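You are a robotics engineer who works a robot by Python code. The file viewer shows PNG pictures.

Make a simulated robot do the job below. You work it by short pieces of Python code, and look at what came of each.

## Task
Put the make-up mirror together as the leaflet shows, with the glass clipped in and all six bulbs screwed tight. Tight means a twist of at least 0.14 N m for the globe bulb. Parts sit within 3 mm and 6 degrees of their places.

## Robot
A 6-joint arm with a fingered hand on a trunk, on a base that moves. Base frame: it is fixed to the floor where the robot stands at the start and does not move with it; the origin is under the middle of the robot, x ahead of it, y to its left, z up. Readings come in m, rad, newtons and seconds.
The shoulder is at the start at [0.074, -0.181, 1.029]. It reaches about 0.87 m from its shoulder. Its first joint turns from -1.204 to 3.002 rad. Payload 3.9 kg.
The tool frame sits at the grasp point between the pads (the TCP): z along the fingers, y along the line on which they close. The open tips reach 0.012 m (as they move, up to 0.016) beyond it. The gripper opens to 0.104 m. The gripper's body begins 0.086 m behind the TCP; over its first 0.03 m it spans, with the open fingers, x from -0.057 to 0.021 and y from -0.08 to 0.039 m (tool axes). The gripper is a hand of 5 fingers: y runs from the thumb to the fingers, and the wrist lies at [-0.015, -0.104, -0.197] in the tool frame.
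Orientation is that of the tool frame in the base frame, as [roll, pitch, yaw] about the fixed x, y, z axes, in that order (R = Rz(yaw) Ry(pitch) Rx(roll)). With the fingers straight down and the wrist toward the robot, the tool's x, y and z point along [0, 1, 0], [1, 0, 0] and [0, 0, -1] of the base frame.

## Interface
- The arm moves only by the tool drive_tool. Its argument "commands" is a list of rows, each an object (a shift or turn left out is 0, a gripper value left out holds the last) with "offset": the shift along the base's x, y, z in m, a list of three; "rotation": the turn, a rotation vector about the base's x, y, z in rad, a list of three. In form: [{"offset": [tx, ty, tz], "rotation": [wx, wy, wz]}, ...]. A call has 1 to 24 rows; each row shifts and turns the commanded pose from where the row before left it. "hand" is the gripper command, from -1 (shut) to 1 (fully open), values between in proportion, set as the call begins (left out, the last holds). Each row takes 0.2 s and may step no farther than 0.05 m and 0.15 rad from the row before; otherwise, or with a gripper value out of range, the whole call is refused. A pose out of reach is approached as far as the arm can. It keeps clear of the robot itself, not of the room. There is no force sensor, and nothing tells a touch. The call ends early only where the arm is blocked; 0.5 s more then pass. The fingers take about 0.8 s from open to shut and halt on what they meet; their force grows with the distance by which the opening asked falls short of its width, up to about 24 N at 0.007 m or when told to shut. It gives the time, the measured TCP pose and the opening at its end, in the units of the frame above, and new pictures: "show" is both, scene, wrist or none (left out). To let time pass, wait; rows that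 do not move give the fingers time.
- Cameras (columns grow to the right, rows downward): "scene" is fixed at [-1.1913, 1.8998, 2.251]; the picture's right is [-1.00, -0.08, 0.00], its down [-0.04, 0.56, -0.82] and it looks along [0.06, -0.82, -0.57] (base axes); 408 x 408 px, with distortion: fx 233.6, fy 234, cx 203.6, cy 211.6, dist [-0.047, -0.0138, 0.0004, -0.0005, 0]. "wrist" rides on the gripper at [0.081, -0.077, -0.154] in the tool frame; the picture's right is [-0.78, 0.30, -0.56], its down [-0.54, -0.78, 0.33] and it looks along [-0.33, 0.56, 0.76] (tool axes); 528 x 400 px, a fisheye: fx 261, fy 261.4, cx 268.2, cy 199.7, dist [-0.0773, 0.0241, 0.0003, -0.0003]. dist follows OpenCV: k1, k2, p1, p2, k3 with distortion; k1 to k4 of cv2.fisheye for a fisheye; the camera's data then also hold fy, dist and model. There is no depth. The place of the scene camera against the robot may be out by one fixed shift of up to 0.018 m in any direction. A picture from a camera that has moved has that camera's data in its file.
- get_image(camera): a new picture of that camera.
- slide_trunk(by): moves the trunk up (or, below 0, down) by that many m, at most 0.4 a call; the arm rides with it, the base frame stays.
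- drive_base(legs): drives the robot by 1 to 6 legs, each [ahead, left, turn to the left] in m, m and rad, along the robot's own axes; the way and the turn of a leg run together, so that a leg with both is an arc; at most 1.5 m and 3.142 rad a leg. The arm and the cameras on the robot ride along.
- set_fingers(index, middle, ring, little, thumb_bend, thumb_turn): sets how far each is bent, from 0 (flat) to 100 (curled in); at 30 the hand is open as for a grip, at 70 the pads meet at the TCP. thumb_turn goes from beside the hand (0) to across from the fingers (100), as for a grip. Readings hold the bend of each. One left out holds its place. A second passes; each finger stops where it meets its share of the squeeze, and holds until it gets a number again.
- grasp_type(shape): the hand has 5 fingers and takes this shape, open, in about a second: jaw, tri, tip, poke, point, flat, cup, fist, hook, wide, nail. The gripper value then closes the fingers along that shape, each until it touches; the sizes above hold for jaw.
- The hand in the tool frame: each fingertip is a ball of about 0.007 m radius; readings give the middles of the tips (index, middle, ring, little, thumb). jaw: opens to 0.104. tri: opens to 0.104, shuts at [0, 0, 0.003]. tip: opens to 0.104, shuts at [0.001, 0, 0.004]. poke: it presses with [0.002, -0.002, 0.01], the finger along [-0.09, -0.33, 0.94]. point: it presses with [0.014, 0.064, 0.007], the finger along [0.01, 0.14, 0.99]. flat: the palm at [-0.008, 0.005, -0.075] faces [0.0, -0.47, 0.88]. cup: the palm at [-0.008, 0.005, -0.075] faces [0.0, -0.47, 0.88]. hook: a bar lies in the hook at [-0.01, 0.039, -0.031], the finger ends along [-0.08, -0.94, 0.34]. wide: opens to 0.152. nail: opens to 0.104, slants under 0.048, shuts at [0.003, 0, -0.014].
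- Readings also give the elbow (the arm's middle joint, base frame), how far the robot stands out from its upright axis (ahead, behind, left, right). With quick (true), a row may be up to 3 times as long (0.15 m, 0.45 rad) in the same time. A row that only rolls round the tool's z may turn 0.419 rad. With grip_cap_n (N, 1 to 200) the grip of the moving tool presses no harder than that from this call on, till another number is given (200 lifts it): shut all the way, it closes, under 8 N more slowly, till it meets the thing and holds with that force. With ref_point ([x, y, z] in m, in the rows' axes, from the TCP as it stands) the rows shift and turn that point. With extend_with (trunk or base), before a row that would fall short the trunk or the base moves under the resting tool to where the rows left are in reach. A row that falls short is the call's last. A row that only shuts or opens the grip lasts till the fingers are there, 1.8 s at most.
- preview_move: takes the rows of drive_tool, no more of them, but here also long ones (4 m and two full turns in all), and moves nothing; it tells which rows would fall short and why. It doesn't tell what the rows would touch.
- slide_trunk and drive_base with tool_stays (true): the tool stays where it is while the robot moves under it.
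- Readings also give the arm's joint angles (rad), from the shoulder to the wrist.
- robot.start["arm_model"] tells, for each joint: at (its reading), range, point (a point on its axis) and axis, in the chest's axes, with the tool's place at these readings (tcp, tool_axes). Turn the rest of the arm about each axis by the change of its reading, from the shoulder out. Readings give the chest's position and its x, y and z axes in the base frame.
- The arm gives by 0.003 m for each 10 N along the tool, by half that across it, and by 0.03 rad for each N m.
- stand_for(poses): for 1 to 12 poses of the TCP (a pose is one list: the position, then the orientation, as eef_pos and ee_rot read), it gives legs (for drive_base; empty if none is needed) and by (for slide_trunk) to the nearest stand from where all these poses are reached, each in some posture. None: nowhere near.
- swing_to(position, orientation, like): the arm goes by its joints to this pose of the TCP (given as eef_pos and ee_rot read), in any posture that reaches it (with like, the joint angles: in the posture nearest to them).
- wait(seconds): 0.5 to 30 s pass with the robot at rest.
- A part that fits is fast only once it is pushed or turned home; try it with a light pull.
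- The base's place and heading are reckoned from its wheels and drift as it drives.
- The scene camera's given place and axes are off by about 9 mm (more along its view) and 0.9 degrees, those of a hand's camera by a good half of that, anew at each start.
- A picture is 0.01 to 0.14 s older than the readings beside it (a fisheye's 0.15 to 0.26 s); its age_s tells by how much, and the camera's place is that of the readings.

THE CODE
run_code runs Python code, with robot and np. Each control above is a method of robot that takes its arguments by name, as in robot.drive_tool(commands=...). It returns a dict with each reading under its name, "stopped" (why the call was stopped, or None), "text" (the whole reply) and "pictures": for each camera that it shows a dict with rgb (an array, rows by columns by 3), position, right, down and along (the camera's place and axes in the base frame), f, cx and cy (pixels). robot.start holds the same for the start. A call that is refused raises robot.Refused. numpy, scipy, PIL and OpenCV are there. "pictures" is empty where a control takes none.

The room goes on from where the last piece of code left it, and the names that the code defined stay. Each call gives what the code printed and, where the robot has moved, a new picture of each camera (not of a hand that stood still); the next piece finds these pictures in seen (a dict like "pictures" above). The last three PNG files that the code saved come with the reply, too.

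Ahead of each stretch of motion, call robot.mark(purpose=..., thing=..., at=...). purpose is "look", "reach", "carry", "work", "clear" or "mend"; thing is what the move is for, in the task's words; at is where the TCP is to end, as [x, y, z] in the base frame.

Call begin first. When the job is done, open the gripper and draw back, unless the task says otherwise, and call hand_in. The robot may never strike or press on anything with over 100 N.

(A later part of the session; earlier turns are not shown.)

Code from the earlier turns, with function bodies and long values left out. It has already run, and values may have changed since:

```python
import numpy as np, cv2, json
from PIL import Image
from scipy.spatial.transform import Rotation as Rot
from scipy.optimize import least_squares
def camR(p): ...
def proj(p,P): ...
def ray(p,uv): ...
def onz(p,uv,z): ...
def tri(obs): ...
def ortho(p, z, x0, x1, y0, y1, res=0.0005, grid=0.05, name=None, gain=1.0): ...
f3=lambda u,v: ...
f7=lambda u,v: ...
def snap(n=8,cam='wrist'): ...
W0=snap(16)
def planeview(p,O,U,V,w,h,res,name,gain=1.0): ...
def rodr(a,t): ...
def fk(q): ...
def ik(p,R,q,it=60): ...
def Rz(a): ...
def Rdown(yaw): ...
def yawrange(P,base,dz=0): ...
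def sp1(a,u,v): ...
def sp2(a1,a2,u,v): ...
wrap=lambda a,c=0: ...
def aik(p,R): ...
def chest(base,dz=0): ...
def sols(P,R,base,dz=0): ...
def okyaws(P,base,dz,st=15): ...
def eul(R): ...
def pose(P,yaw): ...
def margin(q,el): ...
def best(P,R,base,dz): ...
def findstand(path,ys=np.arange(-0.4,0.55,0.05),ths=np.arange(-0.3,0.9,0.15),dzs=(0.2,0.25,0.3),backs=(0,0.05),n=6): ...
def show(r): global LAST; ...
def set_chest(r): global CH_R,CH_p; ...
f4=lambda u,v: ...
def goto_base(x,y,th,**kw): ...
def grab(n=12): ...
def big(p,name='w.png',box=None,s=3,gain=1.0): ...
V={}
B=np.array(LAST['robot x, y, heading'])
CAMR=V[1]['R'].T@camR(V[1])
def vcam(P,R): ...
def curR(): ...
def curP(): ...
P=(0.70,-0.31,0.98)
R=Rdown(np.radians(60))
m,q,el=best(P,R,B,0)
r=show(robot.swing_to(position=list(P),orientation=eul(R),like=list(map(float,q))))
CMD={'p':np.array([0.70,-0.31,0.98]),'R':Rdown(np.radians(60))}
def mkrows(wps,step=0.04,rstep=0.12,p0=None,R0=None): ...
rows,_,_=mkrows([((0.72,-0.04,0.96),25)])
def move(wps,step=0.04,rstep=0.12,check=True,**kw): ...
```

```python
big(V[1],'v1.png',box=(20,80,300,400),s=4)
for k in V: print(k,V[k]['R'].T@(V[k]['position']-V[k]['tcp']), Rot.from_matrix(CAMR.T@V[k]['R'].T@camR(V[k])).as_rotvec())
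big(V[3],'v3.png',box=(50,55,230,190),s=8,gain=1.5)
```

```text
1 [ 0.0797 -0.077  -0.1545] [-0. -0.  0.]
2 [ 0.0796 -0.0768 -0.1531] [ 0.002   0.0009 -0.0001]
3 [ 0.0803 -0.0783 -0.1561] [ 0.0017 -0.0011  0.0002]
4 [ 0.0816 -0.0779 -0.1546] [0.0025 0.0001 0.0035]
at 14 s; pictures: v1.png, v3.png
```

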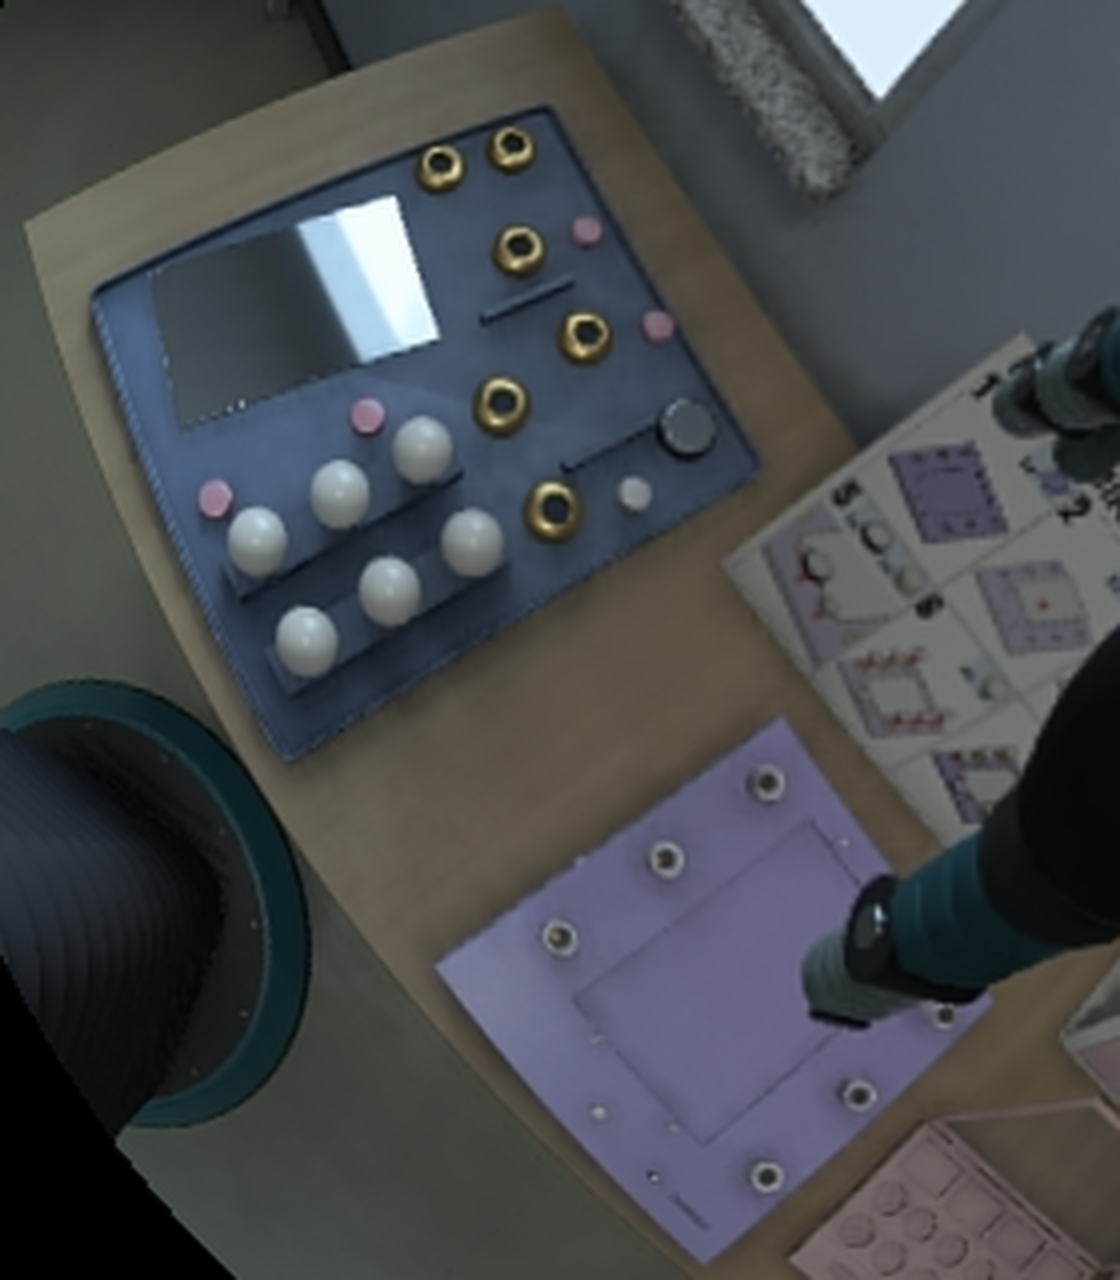

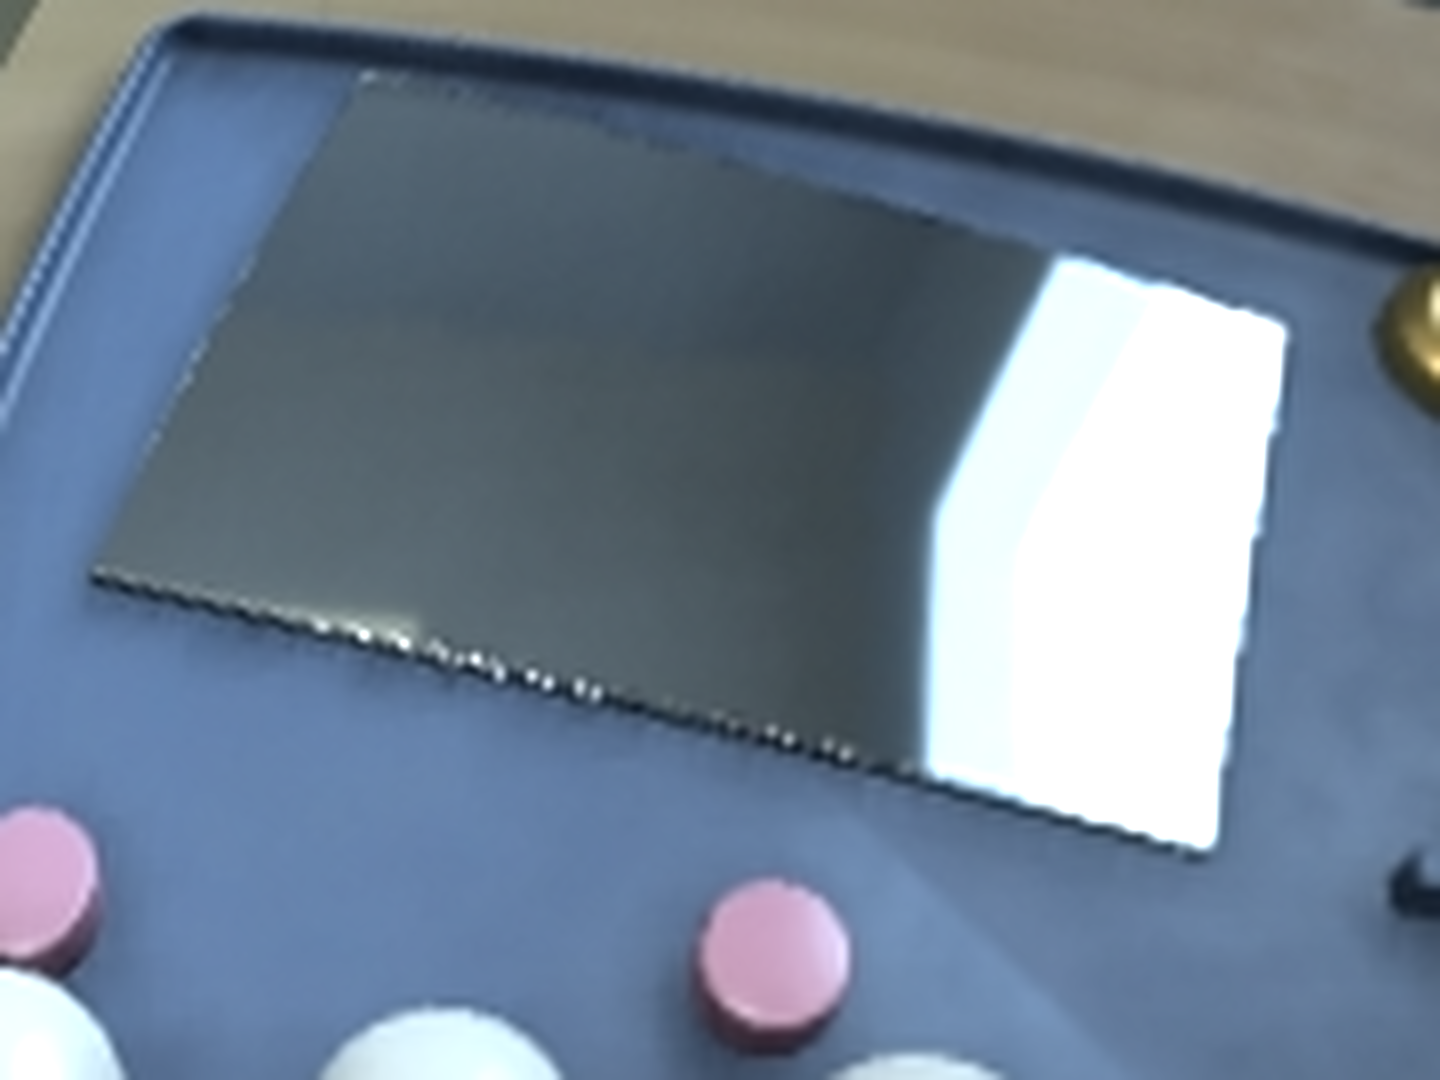

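```python
def px(u,v,s=3,o=(0,0)): return np.array([(u+.5)/s-.5+o[0],(v+.5)/s-.5+o[1]])
OBS={}
def add(k,d,s=3,o=(0,0)):
    OBS.setdefault(k,{}).update({n:px(*uv,s,o) for n,uv in d.items()})
add(1,dict(dNL=(23,224),gFL=(395,196),gFR=(440,340),gNR=(183,428),gNL=(150,268),b1=(258,541),b2=(340,494),b3=(423,449),b4=(306,641),b5=(390,591),b6=(472,542),A=(215,497),B=(367,415),C=(587,230),D=(659,326),c1=(554,508),c2=(503,402),c3=(587,332),c4=(521,246),c5=(441,162),c6=(513,144),knob=(688,426),btn=(635,493),fNL=(435,967),fFL=(783,715),fNR=(706,1264),L1=(560,938),L2=(665,859),L3=(767,782),R1=(767,1176),R2=(858,1095),rNL=(573,999),rFL=(813,821),rNR=(707,1145)),4,(20,80))
add(2,dict(b1=(378,113),b2=(475,142),b3=(576,175),b4=(325,181),b5=(433,211),b6=(546,248),C=(836,236),D=(853,327),c1=(647,334),c2=(672,246),c3=(787,274),c4=(772,195),c5=(748,121),c6=(813,155),knob=(830,403),btn=(735,392),fNL=(78,542),fFL=(721,714),L1=(203,646),L2=(418,705),L3=(638,753),rNL=(154,746),rFL=(657,855),rFR=(651,1149),rNR=(131,1085),gFR=(660,183),gFL=(697,115)))
add(3,dict(dNL=(211,88),gNL=(286,192),gFL=(633,287),gFR=(605,484),gNR=(185,379),b1=(147,592),b2=(315,607),b3=(494,621),b4=(132,808),b5=(313,822),b6=(503,826),A=(160,496),B=(440,522),C=(855,467),D=(902,635),c1=(665,826),c2=(655,623),c3=(813,595),c4=(767,433),c5=(707,285),c6=(801,320)))
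add(4,dict(dNL=(351,224),gNL=(396,450),gFL=(816,731),gNR=(209,721),A=(162,890),B=(507,1039),C=(998,991),D=(980,1170),c3=(901,1139),c4=(919,960),c2=(727,1171)))
V[0]=W0; W0['base']=np.array([0,0,0.])
add(0,dict(b1=(191,213),b2=(265,172),b3=(334,138),b4=(236,263),b5=(312,219),b6=(382,182),L1=(495,469),L2=(586,391),L3=(661,329),R1=(754,705),R2=(816,605),fNL=(370,537),fFL=(660,296),fNR=(716,838),rNL=(519,541),rFL=(703,366),rFR=(826,483),rNR=(686,686),knob=(538,130),btn=(506,166)))
def corr(p,mc,dv=None,bo=None):
    # mc: mount correction (t, rotvec) in camera axes; dv: per-view noise in base axes; bo: base drift x,y,heading
    R=camR(p); pos=p['position']+R@mc[:3]; R=R@Rot.from_rotvec(mc[3:6]).as_matrix()
    if dv is not None: pos=pos+dv[:3]; R=Rot.from_rotvec(dv[3:]).as_matrix()@R
    if bo is not None:
        c=np.array([p['base'][0],p['base'][1],0]); pos=Rz(bo[2])@(pos-c)+c+np.array([bo[0],bo[1],0]); R=Rz(bo[2])@R
    q=dict(p); q.update(position=pos,right=R[:,0],down=R[:,1],along=R[:,2]); return q
names=sorted({n for k in OBS for n in OBS[k]}); ks=sorted(OBS)
X0=np.array([tri([(V[k],OBS[k][n]) for k in ks if n in OBS[k]])[0] for n in names])
def resf(x):
    mc=x[:6]; bo=x[6:9]; dv=x[9:9+6*len(ks)].reshape(-1,6); X=x[9+6*len(ks):].reshape(-1,3); r=[]
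    for i,k in enumerate(ks):
        c=corr(V[k],mc,dv[i],bo if k==0 else None); idx=[names.index(n) for n in OBS[k]]
        r.append((proj(c,X[idx])-np.array(list(OBS[k].values()))).ravel()/0.4)
    r+=[mc[:3]/0.004,mc[3:]/0.007,bo/0.01,(dv[:,:3]/0.0005).ravel(),(dv[:,3:]/0.0015).ravel()]
    return np.concatenate(r)
s=least_squares(resf,np.r_[np.zeros(9+6*len(ks)),X0.ravel()],loss='soft_l1',x_scale=0.001)
x=s.x; MC=x[:6].copy(); print('mc',MC,'bo',x[6:9]); print(x[9:9+6*len(ks)].reshape(-1,6)*1000); print('rms',np.sqrt(np.mean(s.fun**2))*0.4)
cov=np.linalg.inv(s.jac.T@s.jac); print('sd',np.sqrt(np.diag(cov))[:9])
PT=dict(zip(names,x[9+6*len(ks):].reshape(-1,3)))
for n in names: print(n,PT[n])
for a,b in [('gNL','gNR'),('gFL','gFR'),('gNL','gFL'),('gNR','gFR'),('rNL','rNR'),('rFL','rFR'),('rNL','rFL'),('rNR','rFR')]:
    d=PT[b]-PT[a]; print(a,b,np.linalg.norm(d[:2]),np.degrees(np.arctan2(d[1],d[0])))
```

```text
mc [ 0.0056  0.0032  0.0014  0.0097  0.0001 -0.    ] bo [ 0.0013 -0.0023 -0.0024]
[[ 0.0033 -0.0056  0.383   0.4166 -0.5972 -0.0476]
 [-0.0242 -0.0419 -0.0707  0.0745 -0.0167  0.404 ]
 [-0.0056  0.0828 -0.4351 -0.1624  0.0611  0.1481]
 [-0.0754 -0.0714  0.288  -0.3174 -0.2844 -2.661 ]
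 [ 0.1031  0.0364 -0.1634 -0.1392  0.0919  1.2539]]
rms 0.23217654041179592
sd [0.0038 0.0027 0.004  0.002  0.003  0.0022 0.002  0.0024 0.0029]
A [0.5457 0.1319 0.8031]
B [0.6804 0.1096 0.8033]
C [0.9303 0.1374 0.8021]
D [0.9263 0.0313 0.8016]
L1 [ 0.5353 -0.2513  0.8275]
L2 [ 0.6315 -0.2679  0.826 ]
L3 [ 0.7288 -0.2846  0.8245]
R1 [ 0.4962 -0.4745  0.8273]
R2 [ 0.5917 -0.4909  0.8275]
b1 [0.5505 0.0738 0.843 ]
b2 [0.6192 0.0623 0.8427]
b3 [0.6879 0.0504 0.8436]
b4 [0.538  0.0001 0.8439]
b5 [ 0.6067 -0.0114  0.8436]
b6 [ 0.6751 -0.0229  0.8434]
btn [ 0.812  -0.066   0.8069]
c1 [ 0.7538 -0.0358  0.8058]
c2 [0.7751 0.0545 0.8027]
c3 [0.869  0.0605 0.8034]
c4 [0.868  0.1554 0.8064]
c5 [0.8548 0.263  0.8064]
c6 [0.9205 0.2437 0.8083]
dNL [0.5102 0.4538 0.7876]
fFL [ 0.7817 -0.263   0.8073]
fNL [ 0.456  -0.2066  0.8097]
fNR [ 0.4073 -0.4894  0.8132]
gFL [0.8085 0.2614 0.7965]
gFR [0.766  0.1266 0.8009]
gNL [0.5912 0.3298 0.7944]
gNR [0.5506 0.197  0.7953]
knob [ 0.8885 -0.0511  0.8029]
rFL [ 0.7377 -0.33    0.8119]
rFR [ 0.7132 -0.4693  0.8112]
rNL [ 0.5111 -0.29    0.8112]
rNR [ 0.4875 -0.4294  0.816 ]
gNL gNR 0.13886690020468434 -107.01520000786243
gFL gFR 0.14140668555974947 -107.49201467504508
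gNL gFL 0.22777947194541492 -17.477040775616775
gNR gFR 0.22663745382549286 -18.120271828428923
rNL rNR 0.141360763850484 -99.59849601372258
rFL rFR 0.14147759525915934 -99.99285928080486
rNL rFL 0.23018730724683406 -9.999734192478206
rNR rFR 0.22921438362693103 -10.029804244649245
at 14 s; pictures: none, as the robot has not moved
```

```python
def sph(c,r,cp,n=48):
    d=np.array(c)-cp; D=np.linalg.norm(d); d=d/D; a=np.cross(d,[0.3,0.5,0.1]); a/=np.linalg.norm(a); b=np.cross(d,a)
    t=np.linspace(0,2*np.pi,n,endpoint=False); rr=r*np.sqrt(1-r*r/D/D)
    return np.array(c)-d*r*r/D+rr*(np.outer(np.cos(t),a)+np.outer(np.sin(t),b))
def circ(c,r,n=48,R=None):
    t=np.linspace(0,2*np.pi,n,endpoint=False); X=r*np.stack([np.cos(t),np.sin(t),0*t],1)
    return np.array(c)+(X if R is None else X@R.T)
def seg(a,b,n=20): return np.array(a)+np.linspace(0,1,n)[:,None]*(np.array(b)-np.array(a))
def overlay(p,curves,name='ov.png',box=None,s=3,gain=1.3,cols=None):
    box=box or (0,0,528,400)
    im=cv2.resize(np.asarray(p['rgb'][box[1]:box[3],box[0]:box[2]],np.float32),None,fx=s,fy=s,interpolation=cv2.INTER_CUBIC)
    im=(255*np.clip(im*gain/255,0,1)**0.8).astype(np.uint8).copy()
    for i,c in enumerate(curves):
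        uv=(proj(p,c)-np.array(box[:2])+.5)*s-.5
        col=(cols[i] if cols else (255,255,0))
        for u in uv:
            if abs(u[0])<1e4 and abs(u[1])<1e4: cv2.circle(im,(int(round(u[0])),int(round(u[1]))),1,col,-1)
    if name: Image.fromarray(im).save(name)
    return im
CAMp=np.mean([V[k]['R'].T@(V[k]['position']-V[k]['tcp']) for k in (1,2,3,4)],0); CAMR=Rot.from_matrix([V[k]['R'].T@camR(V[k]) for k in (1,2,3,4)]).mean().as_matrix(); print(CAMp)
CAMp=np.array([0.0807,-0.0774,-0.1544])
def toolcam(p,mc=None):
    q=dict(p); q.update(position=CAMp,right=CAMR[:,0],down=CAMR[:,1],along=CAMR[:,2]); return corr(q,MC if mc is None else mc)
r=show(robot.grasp_type(shape='wide')); print(r['fingertips'])
V[5]=grab()
a=overlay(toolcam(V[4]),[sph(t,0.007,CAMp) for t in V[4]['tips']],None,(200,120,360,380),4)
b=overlay(toolcam(V[4],np.zeros(6)),[sph(t,0.007,CAMp) for t in V[4]['tips']],None,(200,120,360,380),4)
Image.fromarray(np.hstack([a,b])).save('a.png')
overlay(toolcam(V[5]),[sph(t,0.007,CAMp) for t in V[5]['tips']],'b.png')
```

```text
[ 0.0803 -0.0775 -0.1546]
t 15.0 stopped None pos [0.7101 0.2087 0.931 ] rot [-3.141  0.003  2.845] gap 0.1503 q [ 0.67 -0.22  0.    1.25  0.3  -1.48 -0.82] bend [14.0, 17.0, 16.0, 7.0, 0.0, 100.0]
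[[0.0059, 0.082, -0.0139], [-0.0107, 0.0805, -0.011], [-0.0278, 0.0801, -0.0131], [-0.0438, 0.0721, -0.0327], [0.001, -0.0834, -0.0143]]
at 15 s; pictures: scene, wrist, a.png, b.png
```

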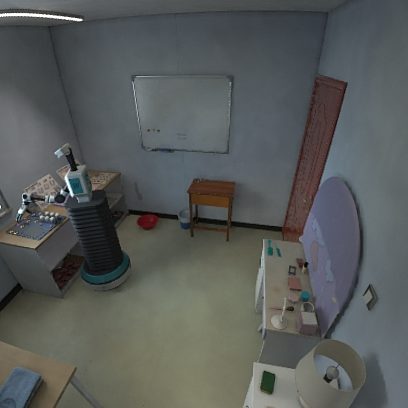

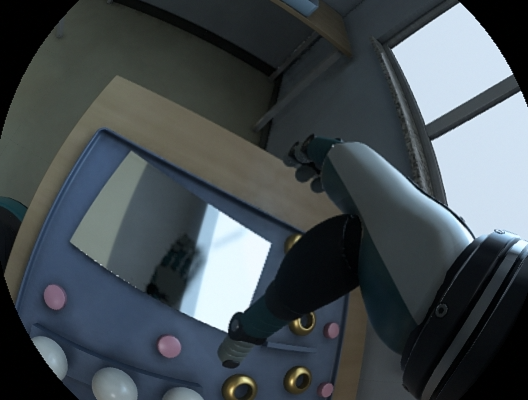

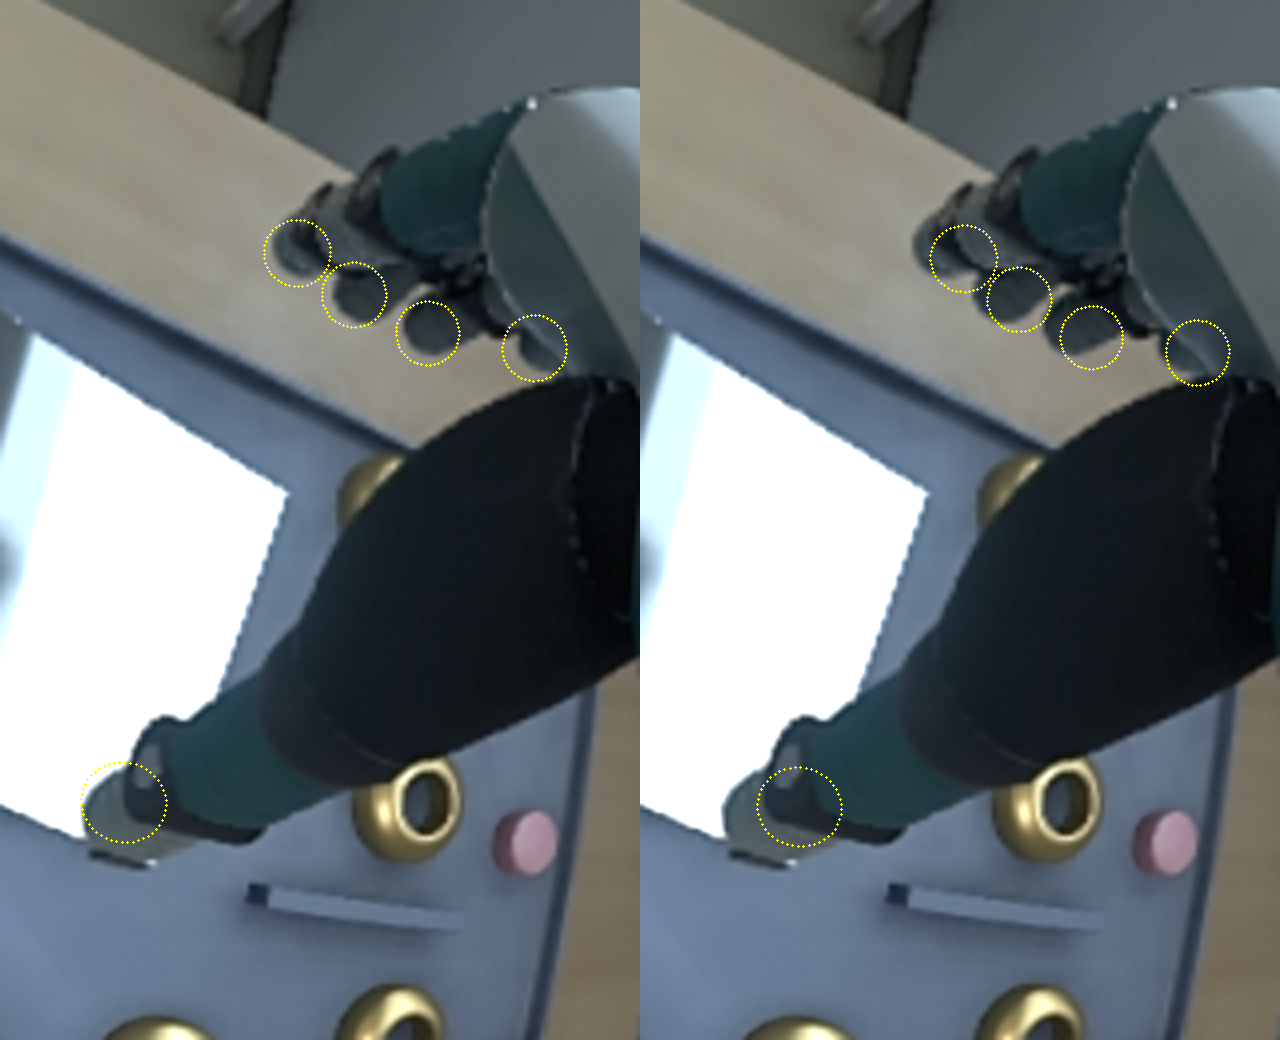

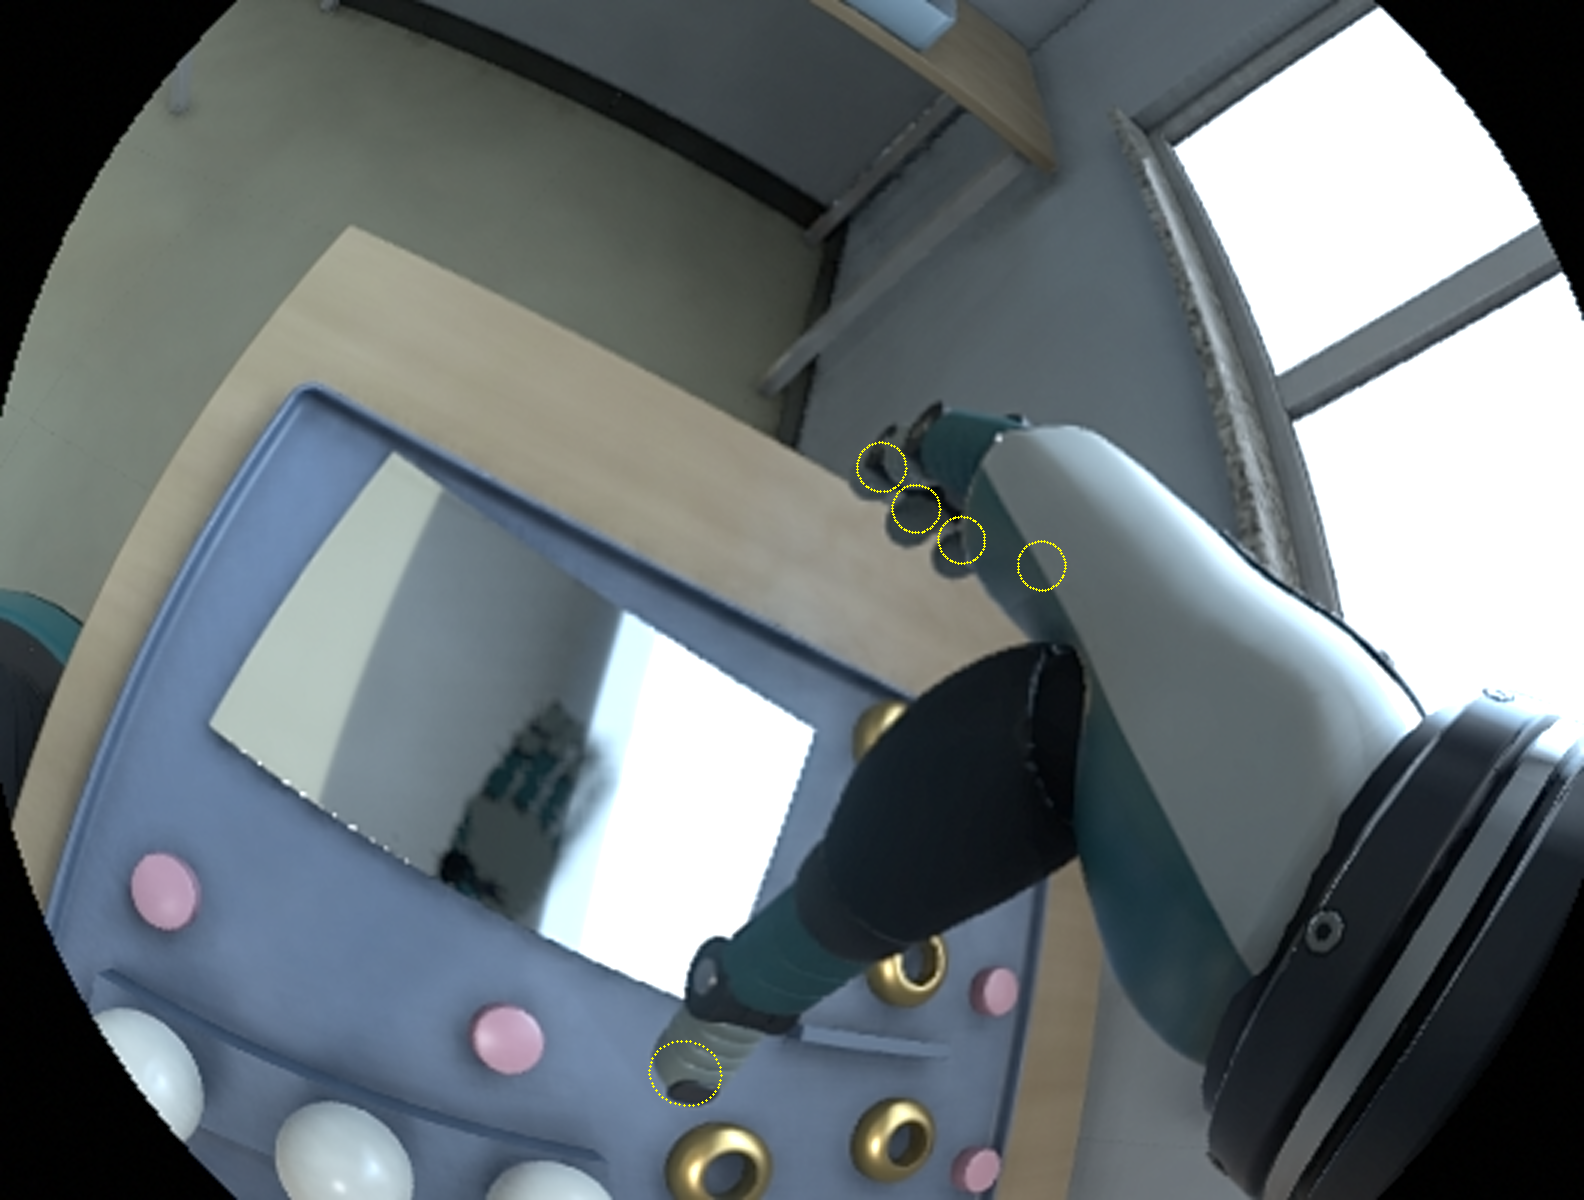

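```python
def onplane(p,uv,n,d):
    r=ray(p,uv); n=np.array(n,float); t=(d-p['position']@n)/(r@n); return p['position']+r*t[:,None]
tc=toolcam(V[5])
print('wide thumb',onplane(tc,[px(707,975),px(690,1075),px(745,980),px(850,900)],[1,0,0],0.001))
print('jaw thumb',onplane(tc,[px(712,935),px(690,975),px(750,950),px(850,890)],[1,0,0],0.001))
big(V[5],'a.png',(260,115,350,215),10,2.0)
big(V[5],'b.png',(200,280,300,380),10,2.0)
ortho(corr(V[5],MC),0.796,0.52,0.86,0.08,0.38,res=0.0003,grid=0.02,name='o.png',gain=1.3)
```

```text
wide thumb [[ 0.001  -0.0612 -0.0083]
 [ 0.001  -0.0834 -0.0166]
 [ 0.001  -0.0611 -0.0242]
 [ 0.001  -0.0445 -0.0492]]
jaw thumb [[ 0.001  -0.0519 -0.0039]
 [ 0.001  -0.0619 -0.0007]
 [ 0.001  -0.0547 -0.022 ]
 [ 0.001  -0.0426 -0.0483]]
at 15 s; pictures: a.png, b.png, o.png
```

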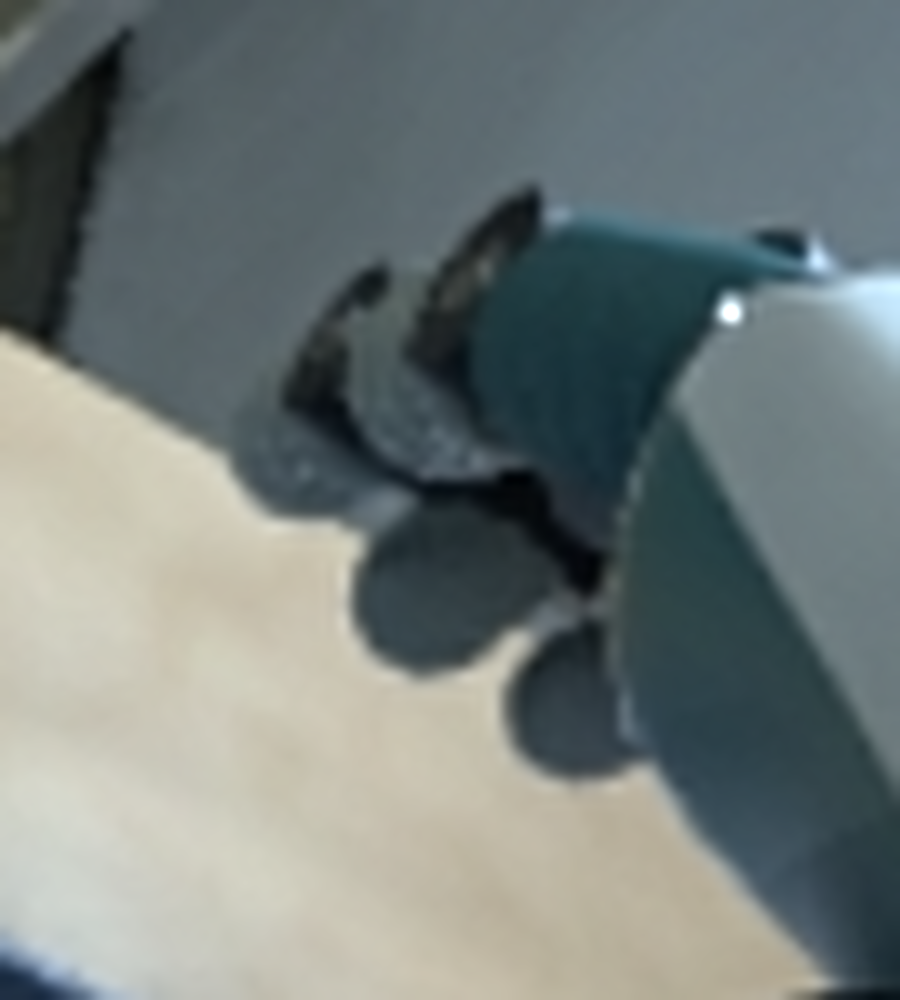

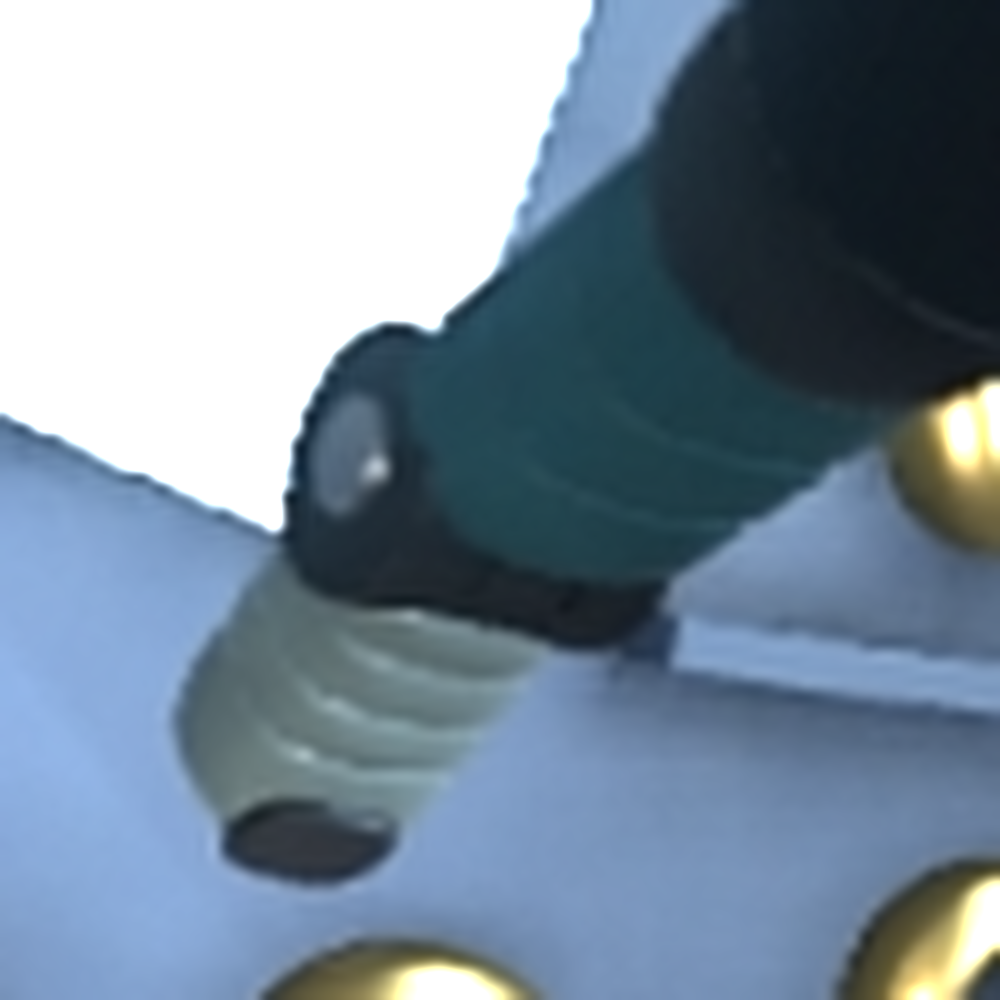

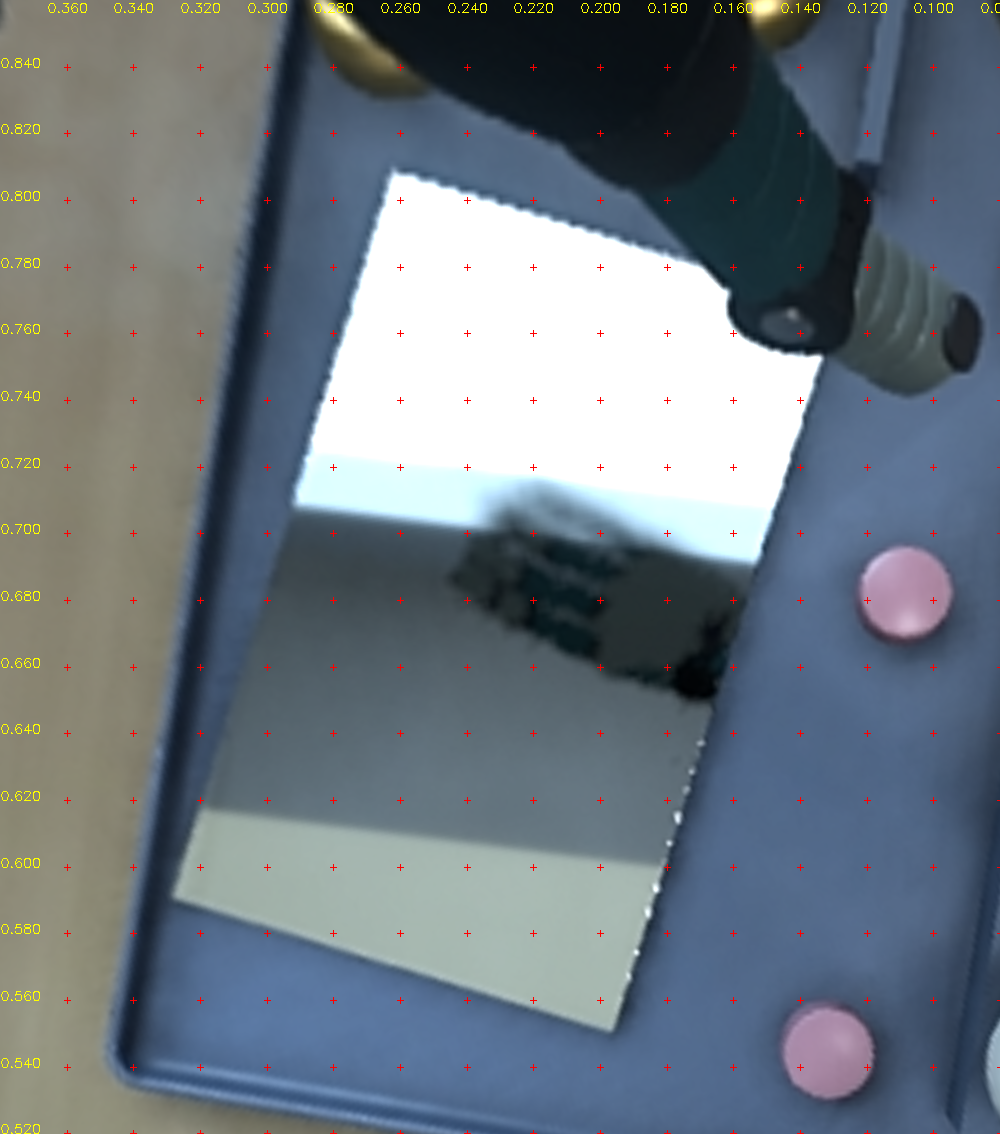

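```python
for x in (0.008,0.010):
    print('thumb IP wide',onplane(tc,[px(348,455,10,(200,280))],[1,0,0],x),'jaw',onplane(tc,[px(712,935)],[1,0,0],x))
for x in (0.012,0.014):
    print('index DIP,PIP wide',onplane(tc,[px(325,340,10,(260,115)),px(480,270,10,(260,115))],[1,0,0],x))
big(V[4],'a.png',(255,135,345,215),10,2.0)
big(V[4],'b.png',(200,280,300,360),10,2.0)
```

```text
thumb IP wide [[ 0.008  -0.0631 -0.0214]] jaw [[ 0.008  -0.0543 -0.0184]]
thumb IP wide [[ 0.01   -0.0636 -0.0255]] jaw [[ 0.01   -0.055  -0.0226]]
index DIP,PIP wide [[ 0.012   0.0808 -0.0199]
 [ 0.012   0.073  -0.0419]]
index DIP,PIP wide [[ 0.014   0.0757 -0.0243]
 [ 0.014   0.0682 -0.0456]]
at 15 s; pictures: a.png, b.png
```

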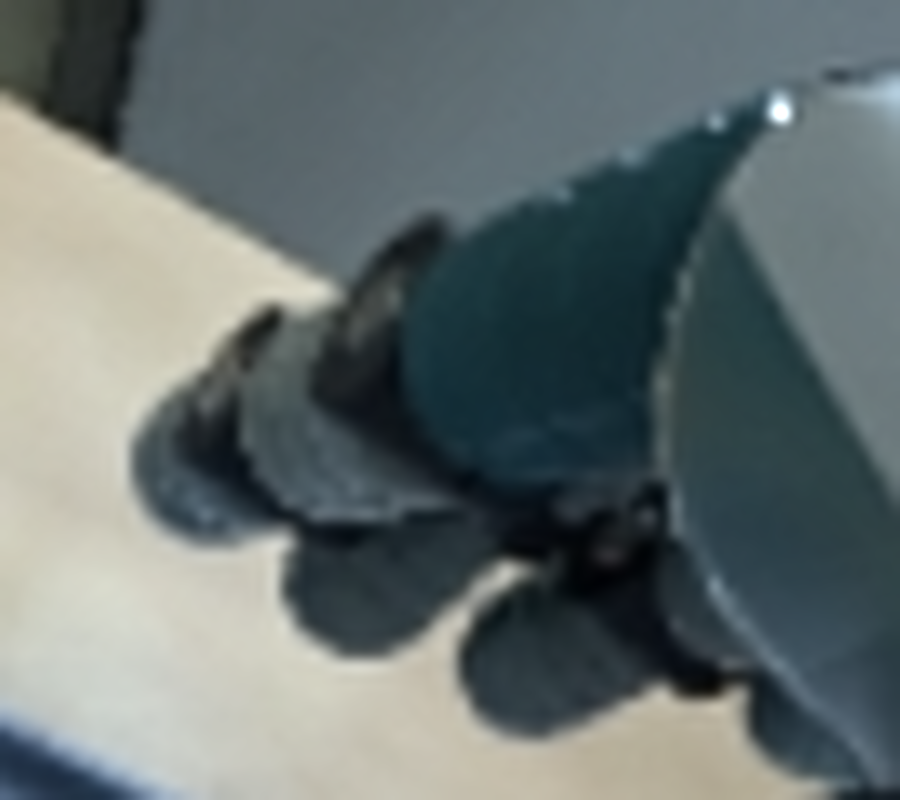

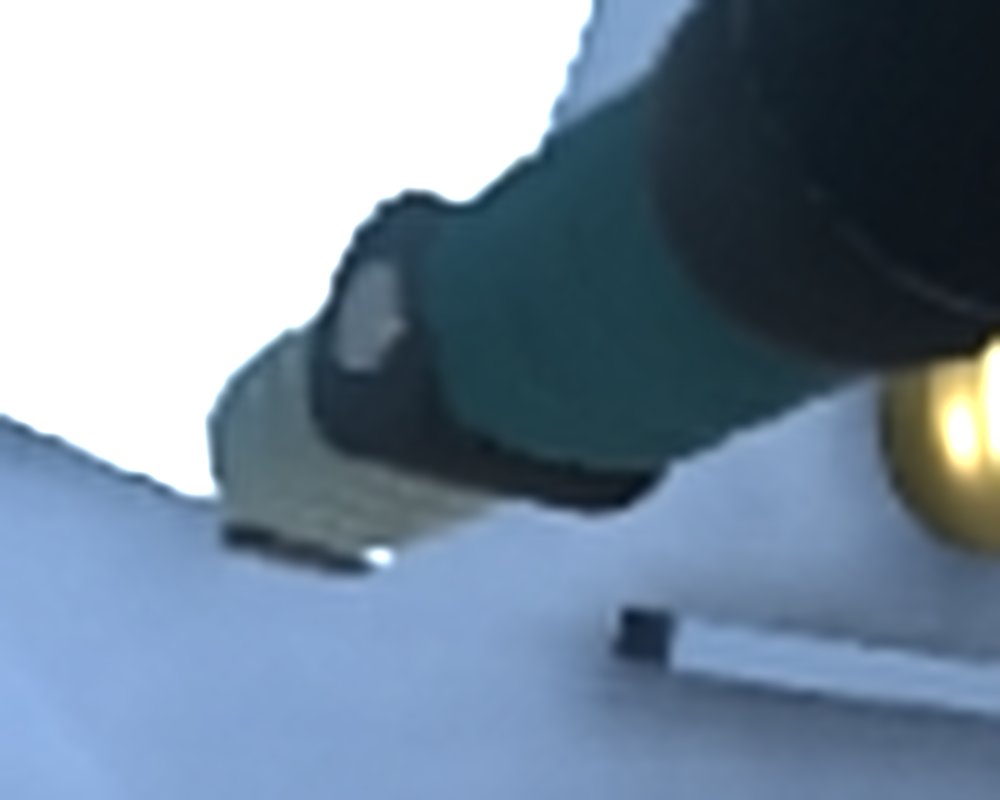

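```python
r=show(robot.set_fingers(index=5,middle=7,ring=6,little=0,thumb_bend=22,thumb_turn=100)); print(np.array(r['fingertips']))
V[6]=grab()
a=overlay(toolcam(V[5]),[sph(t,0.007,CAMp) for t in V[5]['tips']],None,(260,115,350,215),7,2)
b=overlay(toolcam(V[6]),[sph(t,0.007,CAMp) for t in V[6]['tips']],None,(260,115,350,215),7,2)
c=overlay(toolcam(V[5]),[sph(t,0.007,CAMp) for t in V[5]['tips']],None,(200,280,290,380),7,2)
d=overlay(toolcam(V[6]),[sph(t,0.007,CAMp) for t in V[6]['tips']],None,(200,280,290,380),7,2)
Image.fromarray(np.vstack([np.hstack([a,b]),np.hstack([c,d])])).save('a.png')
```

```text
t 16.3 stopped None pos [0.7102 0.2086 0.931 ] rot [-3.141  0.003  2.845] gap 0.1421 q [ 0.67 -0.22  0.    1.25  0.3  -1.48 -0.82] bend [5.0, 13.0, 8.0, 0.0, 28.0, 98.0]
[[ 0.0116  0.0902 -0.0175]
 [-0.011   0.0869 -0.0061]
 [-0.0311  0.0901 -0.0166]
 [-0.0528  0.075  -0.0349]
 [ 0.0012 -0.0662 -0.0011]]
at 16 s; pictures: scene, wrist, a.png
```

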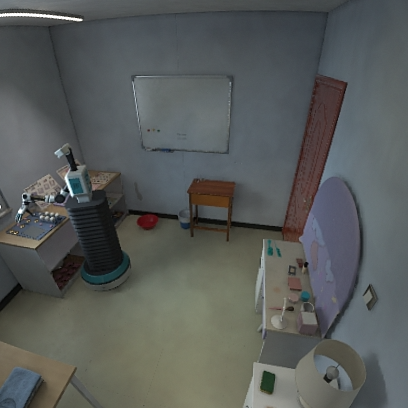

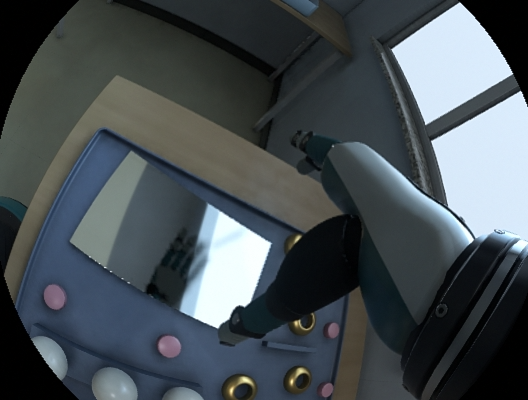

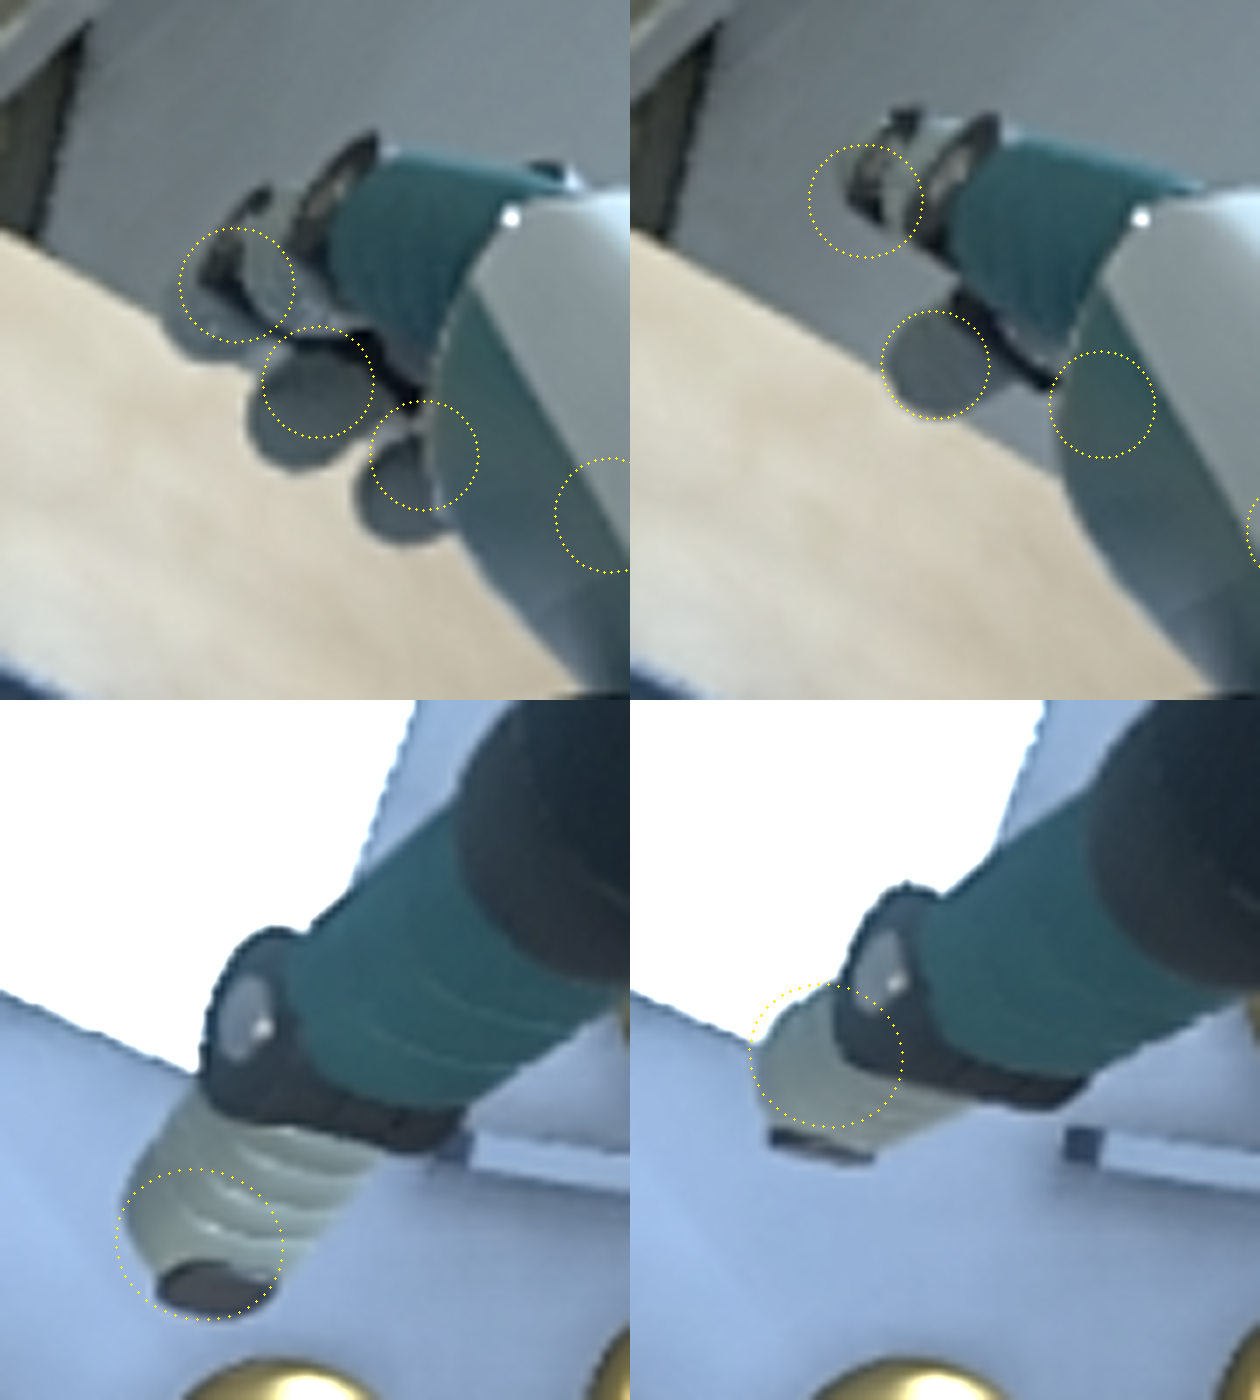

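```python
r=show(robot.wait(seconds=0.5)); print(np.array(r['fingertips']))
V[6]=grab()
b=overlay(toolcam(V[6]),[sph(t,0.007,CAMp) for t in V[6]['tips']],None,(260,115,350,215),7,2)
d=overlay(toolcam(V[6]),[sph(t,0.007,CAMp) for t in V[6]['tips']],None,(200,280,290,380),7,2)
Image.fromarray(np.hstack([b,d])).save('a.png')
```

```text
t 16.8 stopped None pos [0.7101 0.2086 0.931 ] rot [-3.141  0.003  2.845] gap 0.1451 q [ 0.67 -0.22  0.    1.25  0.3  -1.48 -0.82] bend [2.0, 8.0, 6.0, 0.0, 28.0, 98.0]
[[ 0.0107  0.0924 -0.0201]
 [-0.0102  0.0947 -0.0098]
 [-0.0316  0.0907 -0.0168]
 [-0.0536  0.0782 -0.0391]
 [ 0.0012 -0.0662 -0.0011]]
at 17 s; pictures: scene, wrist, a.png
```

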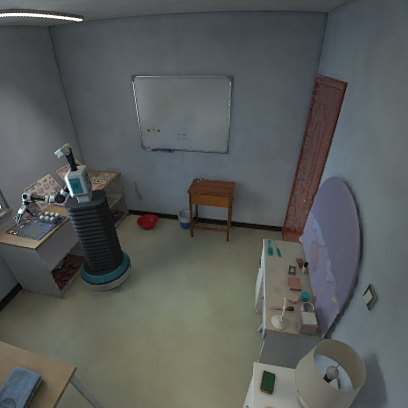

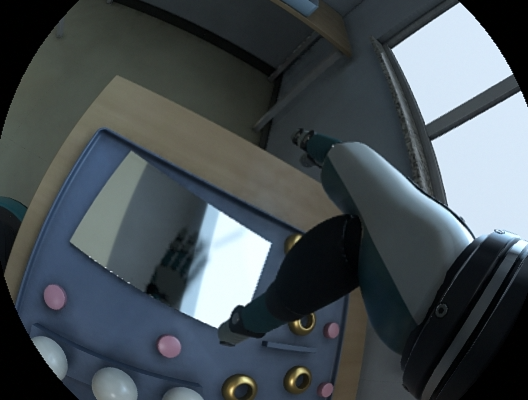

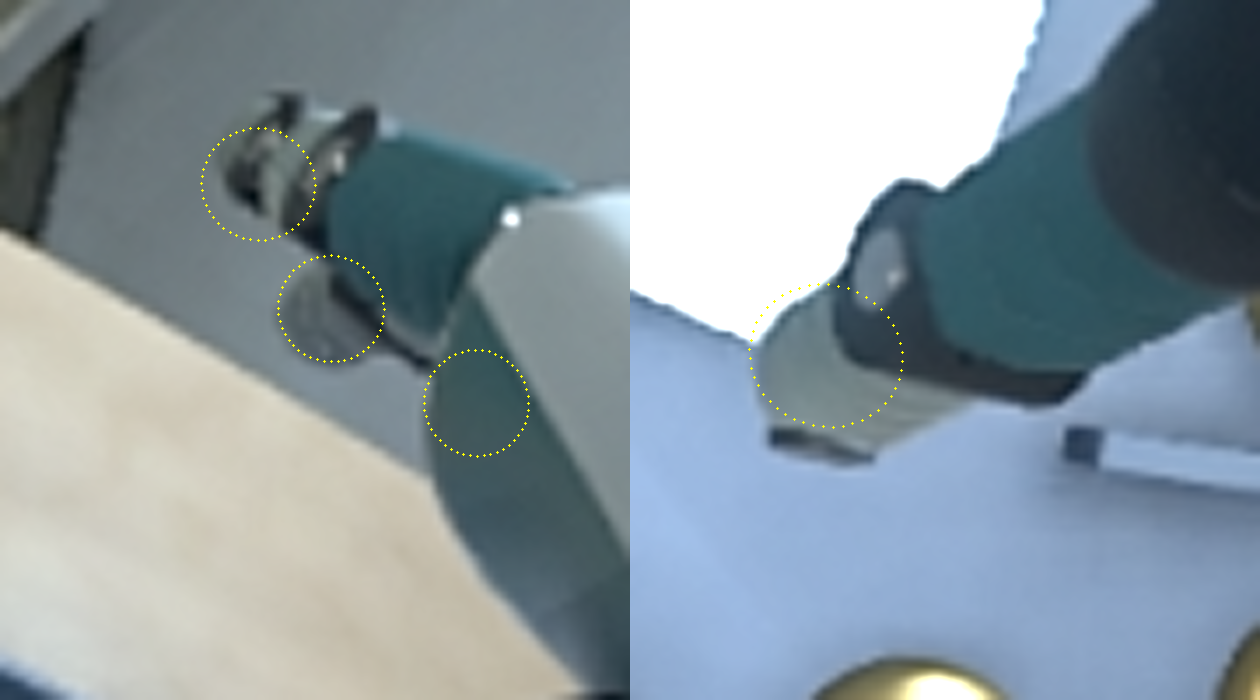

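```python
r=show(robot.grasp_type(shape='wide')); print(np.array(r['fingertips']))
r=show(robot.set_fingers(thumb_bend=13)); print(np.array(r['fingertips']))
```

```text
t 17.7 stopped None pos [0.7101 0.2087 0.9311] rot [-3.141  0.003  2.845] gap 0.1513 q [ 0.67 -0.22  0.    1.25  0.3  -1.48 -0.82] bend [14.0, 16.0, 13.0, 0.0, 0.0, 100.0]
[[ 0.0065  0.0835 -0.0143]
 [-0.0109  0.0827 -0.0128]
 [-0.027   0.084  -0.0175]
 [-0.0466  0.0778 -0.0384]
 [ 0.0008 -0.083  -0.015 ]]
t 18.6 stopped None pos [0.7101 0.2086 0.931 ] rot [-3.141  0.003  2.845] gap 0.1394 q [ 0.67 -0.22  0.    1.25  0.3  -1.48 -0.82] bend [14.0, 16.0, 13.0, 0.0, 21.0, 100.0]
[[ 0.0058  0.0816 -0.0147]
 [-0.0109  0.0827 -0.0128]
 [-0.027   0.084  -0.0175]
 [-0.0466  0.0778 -0.0384]
 [-0.0191 -0.0698 -0.0057]]
at 19 s; pictures: scene, wrist
```

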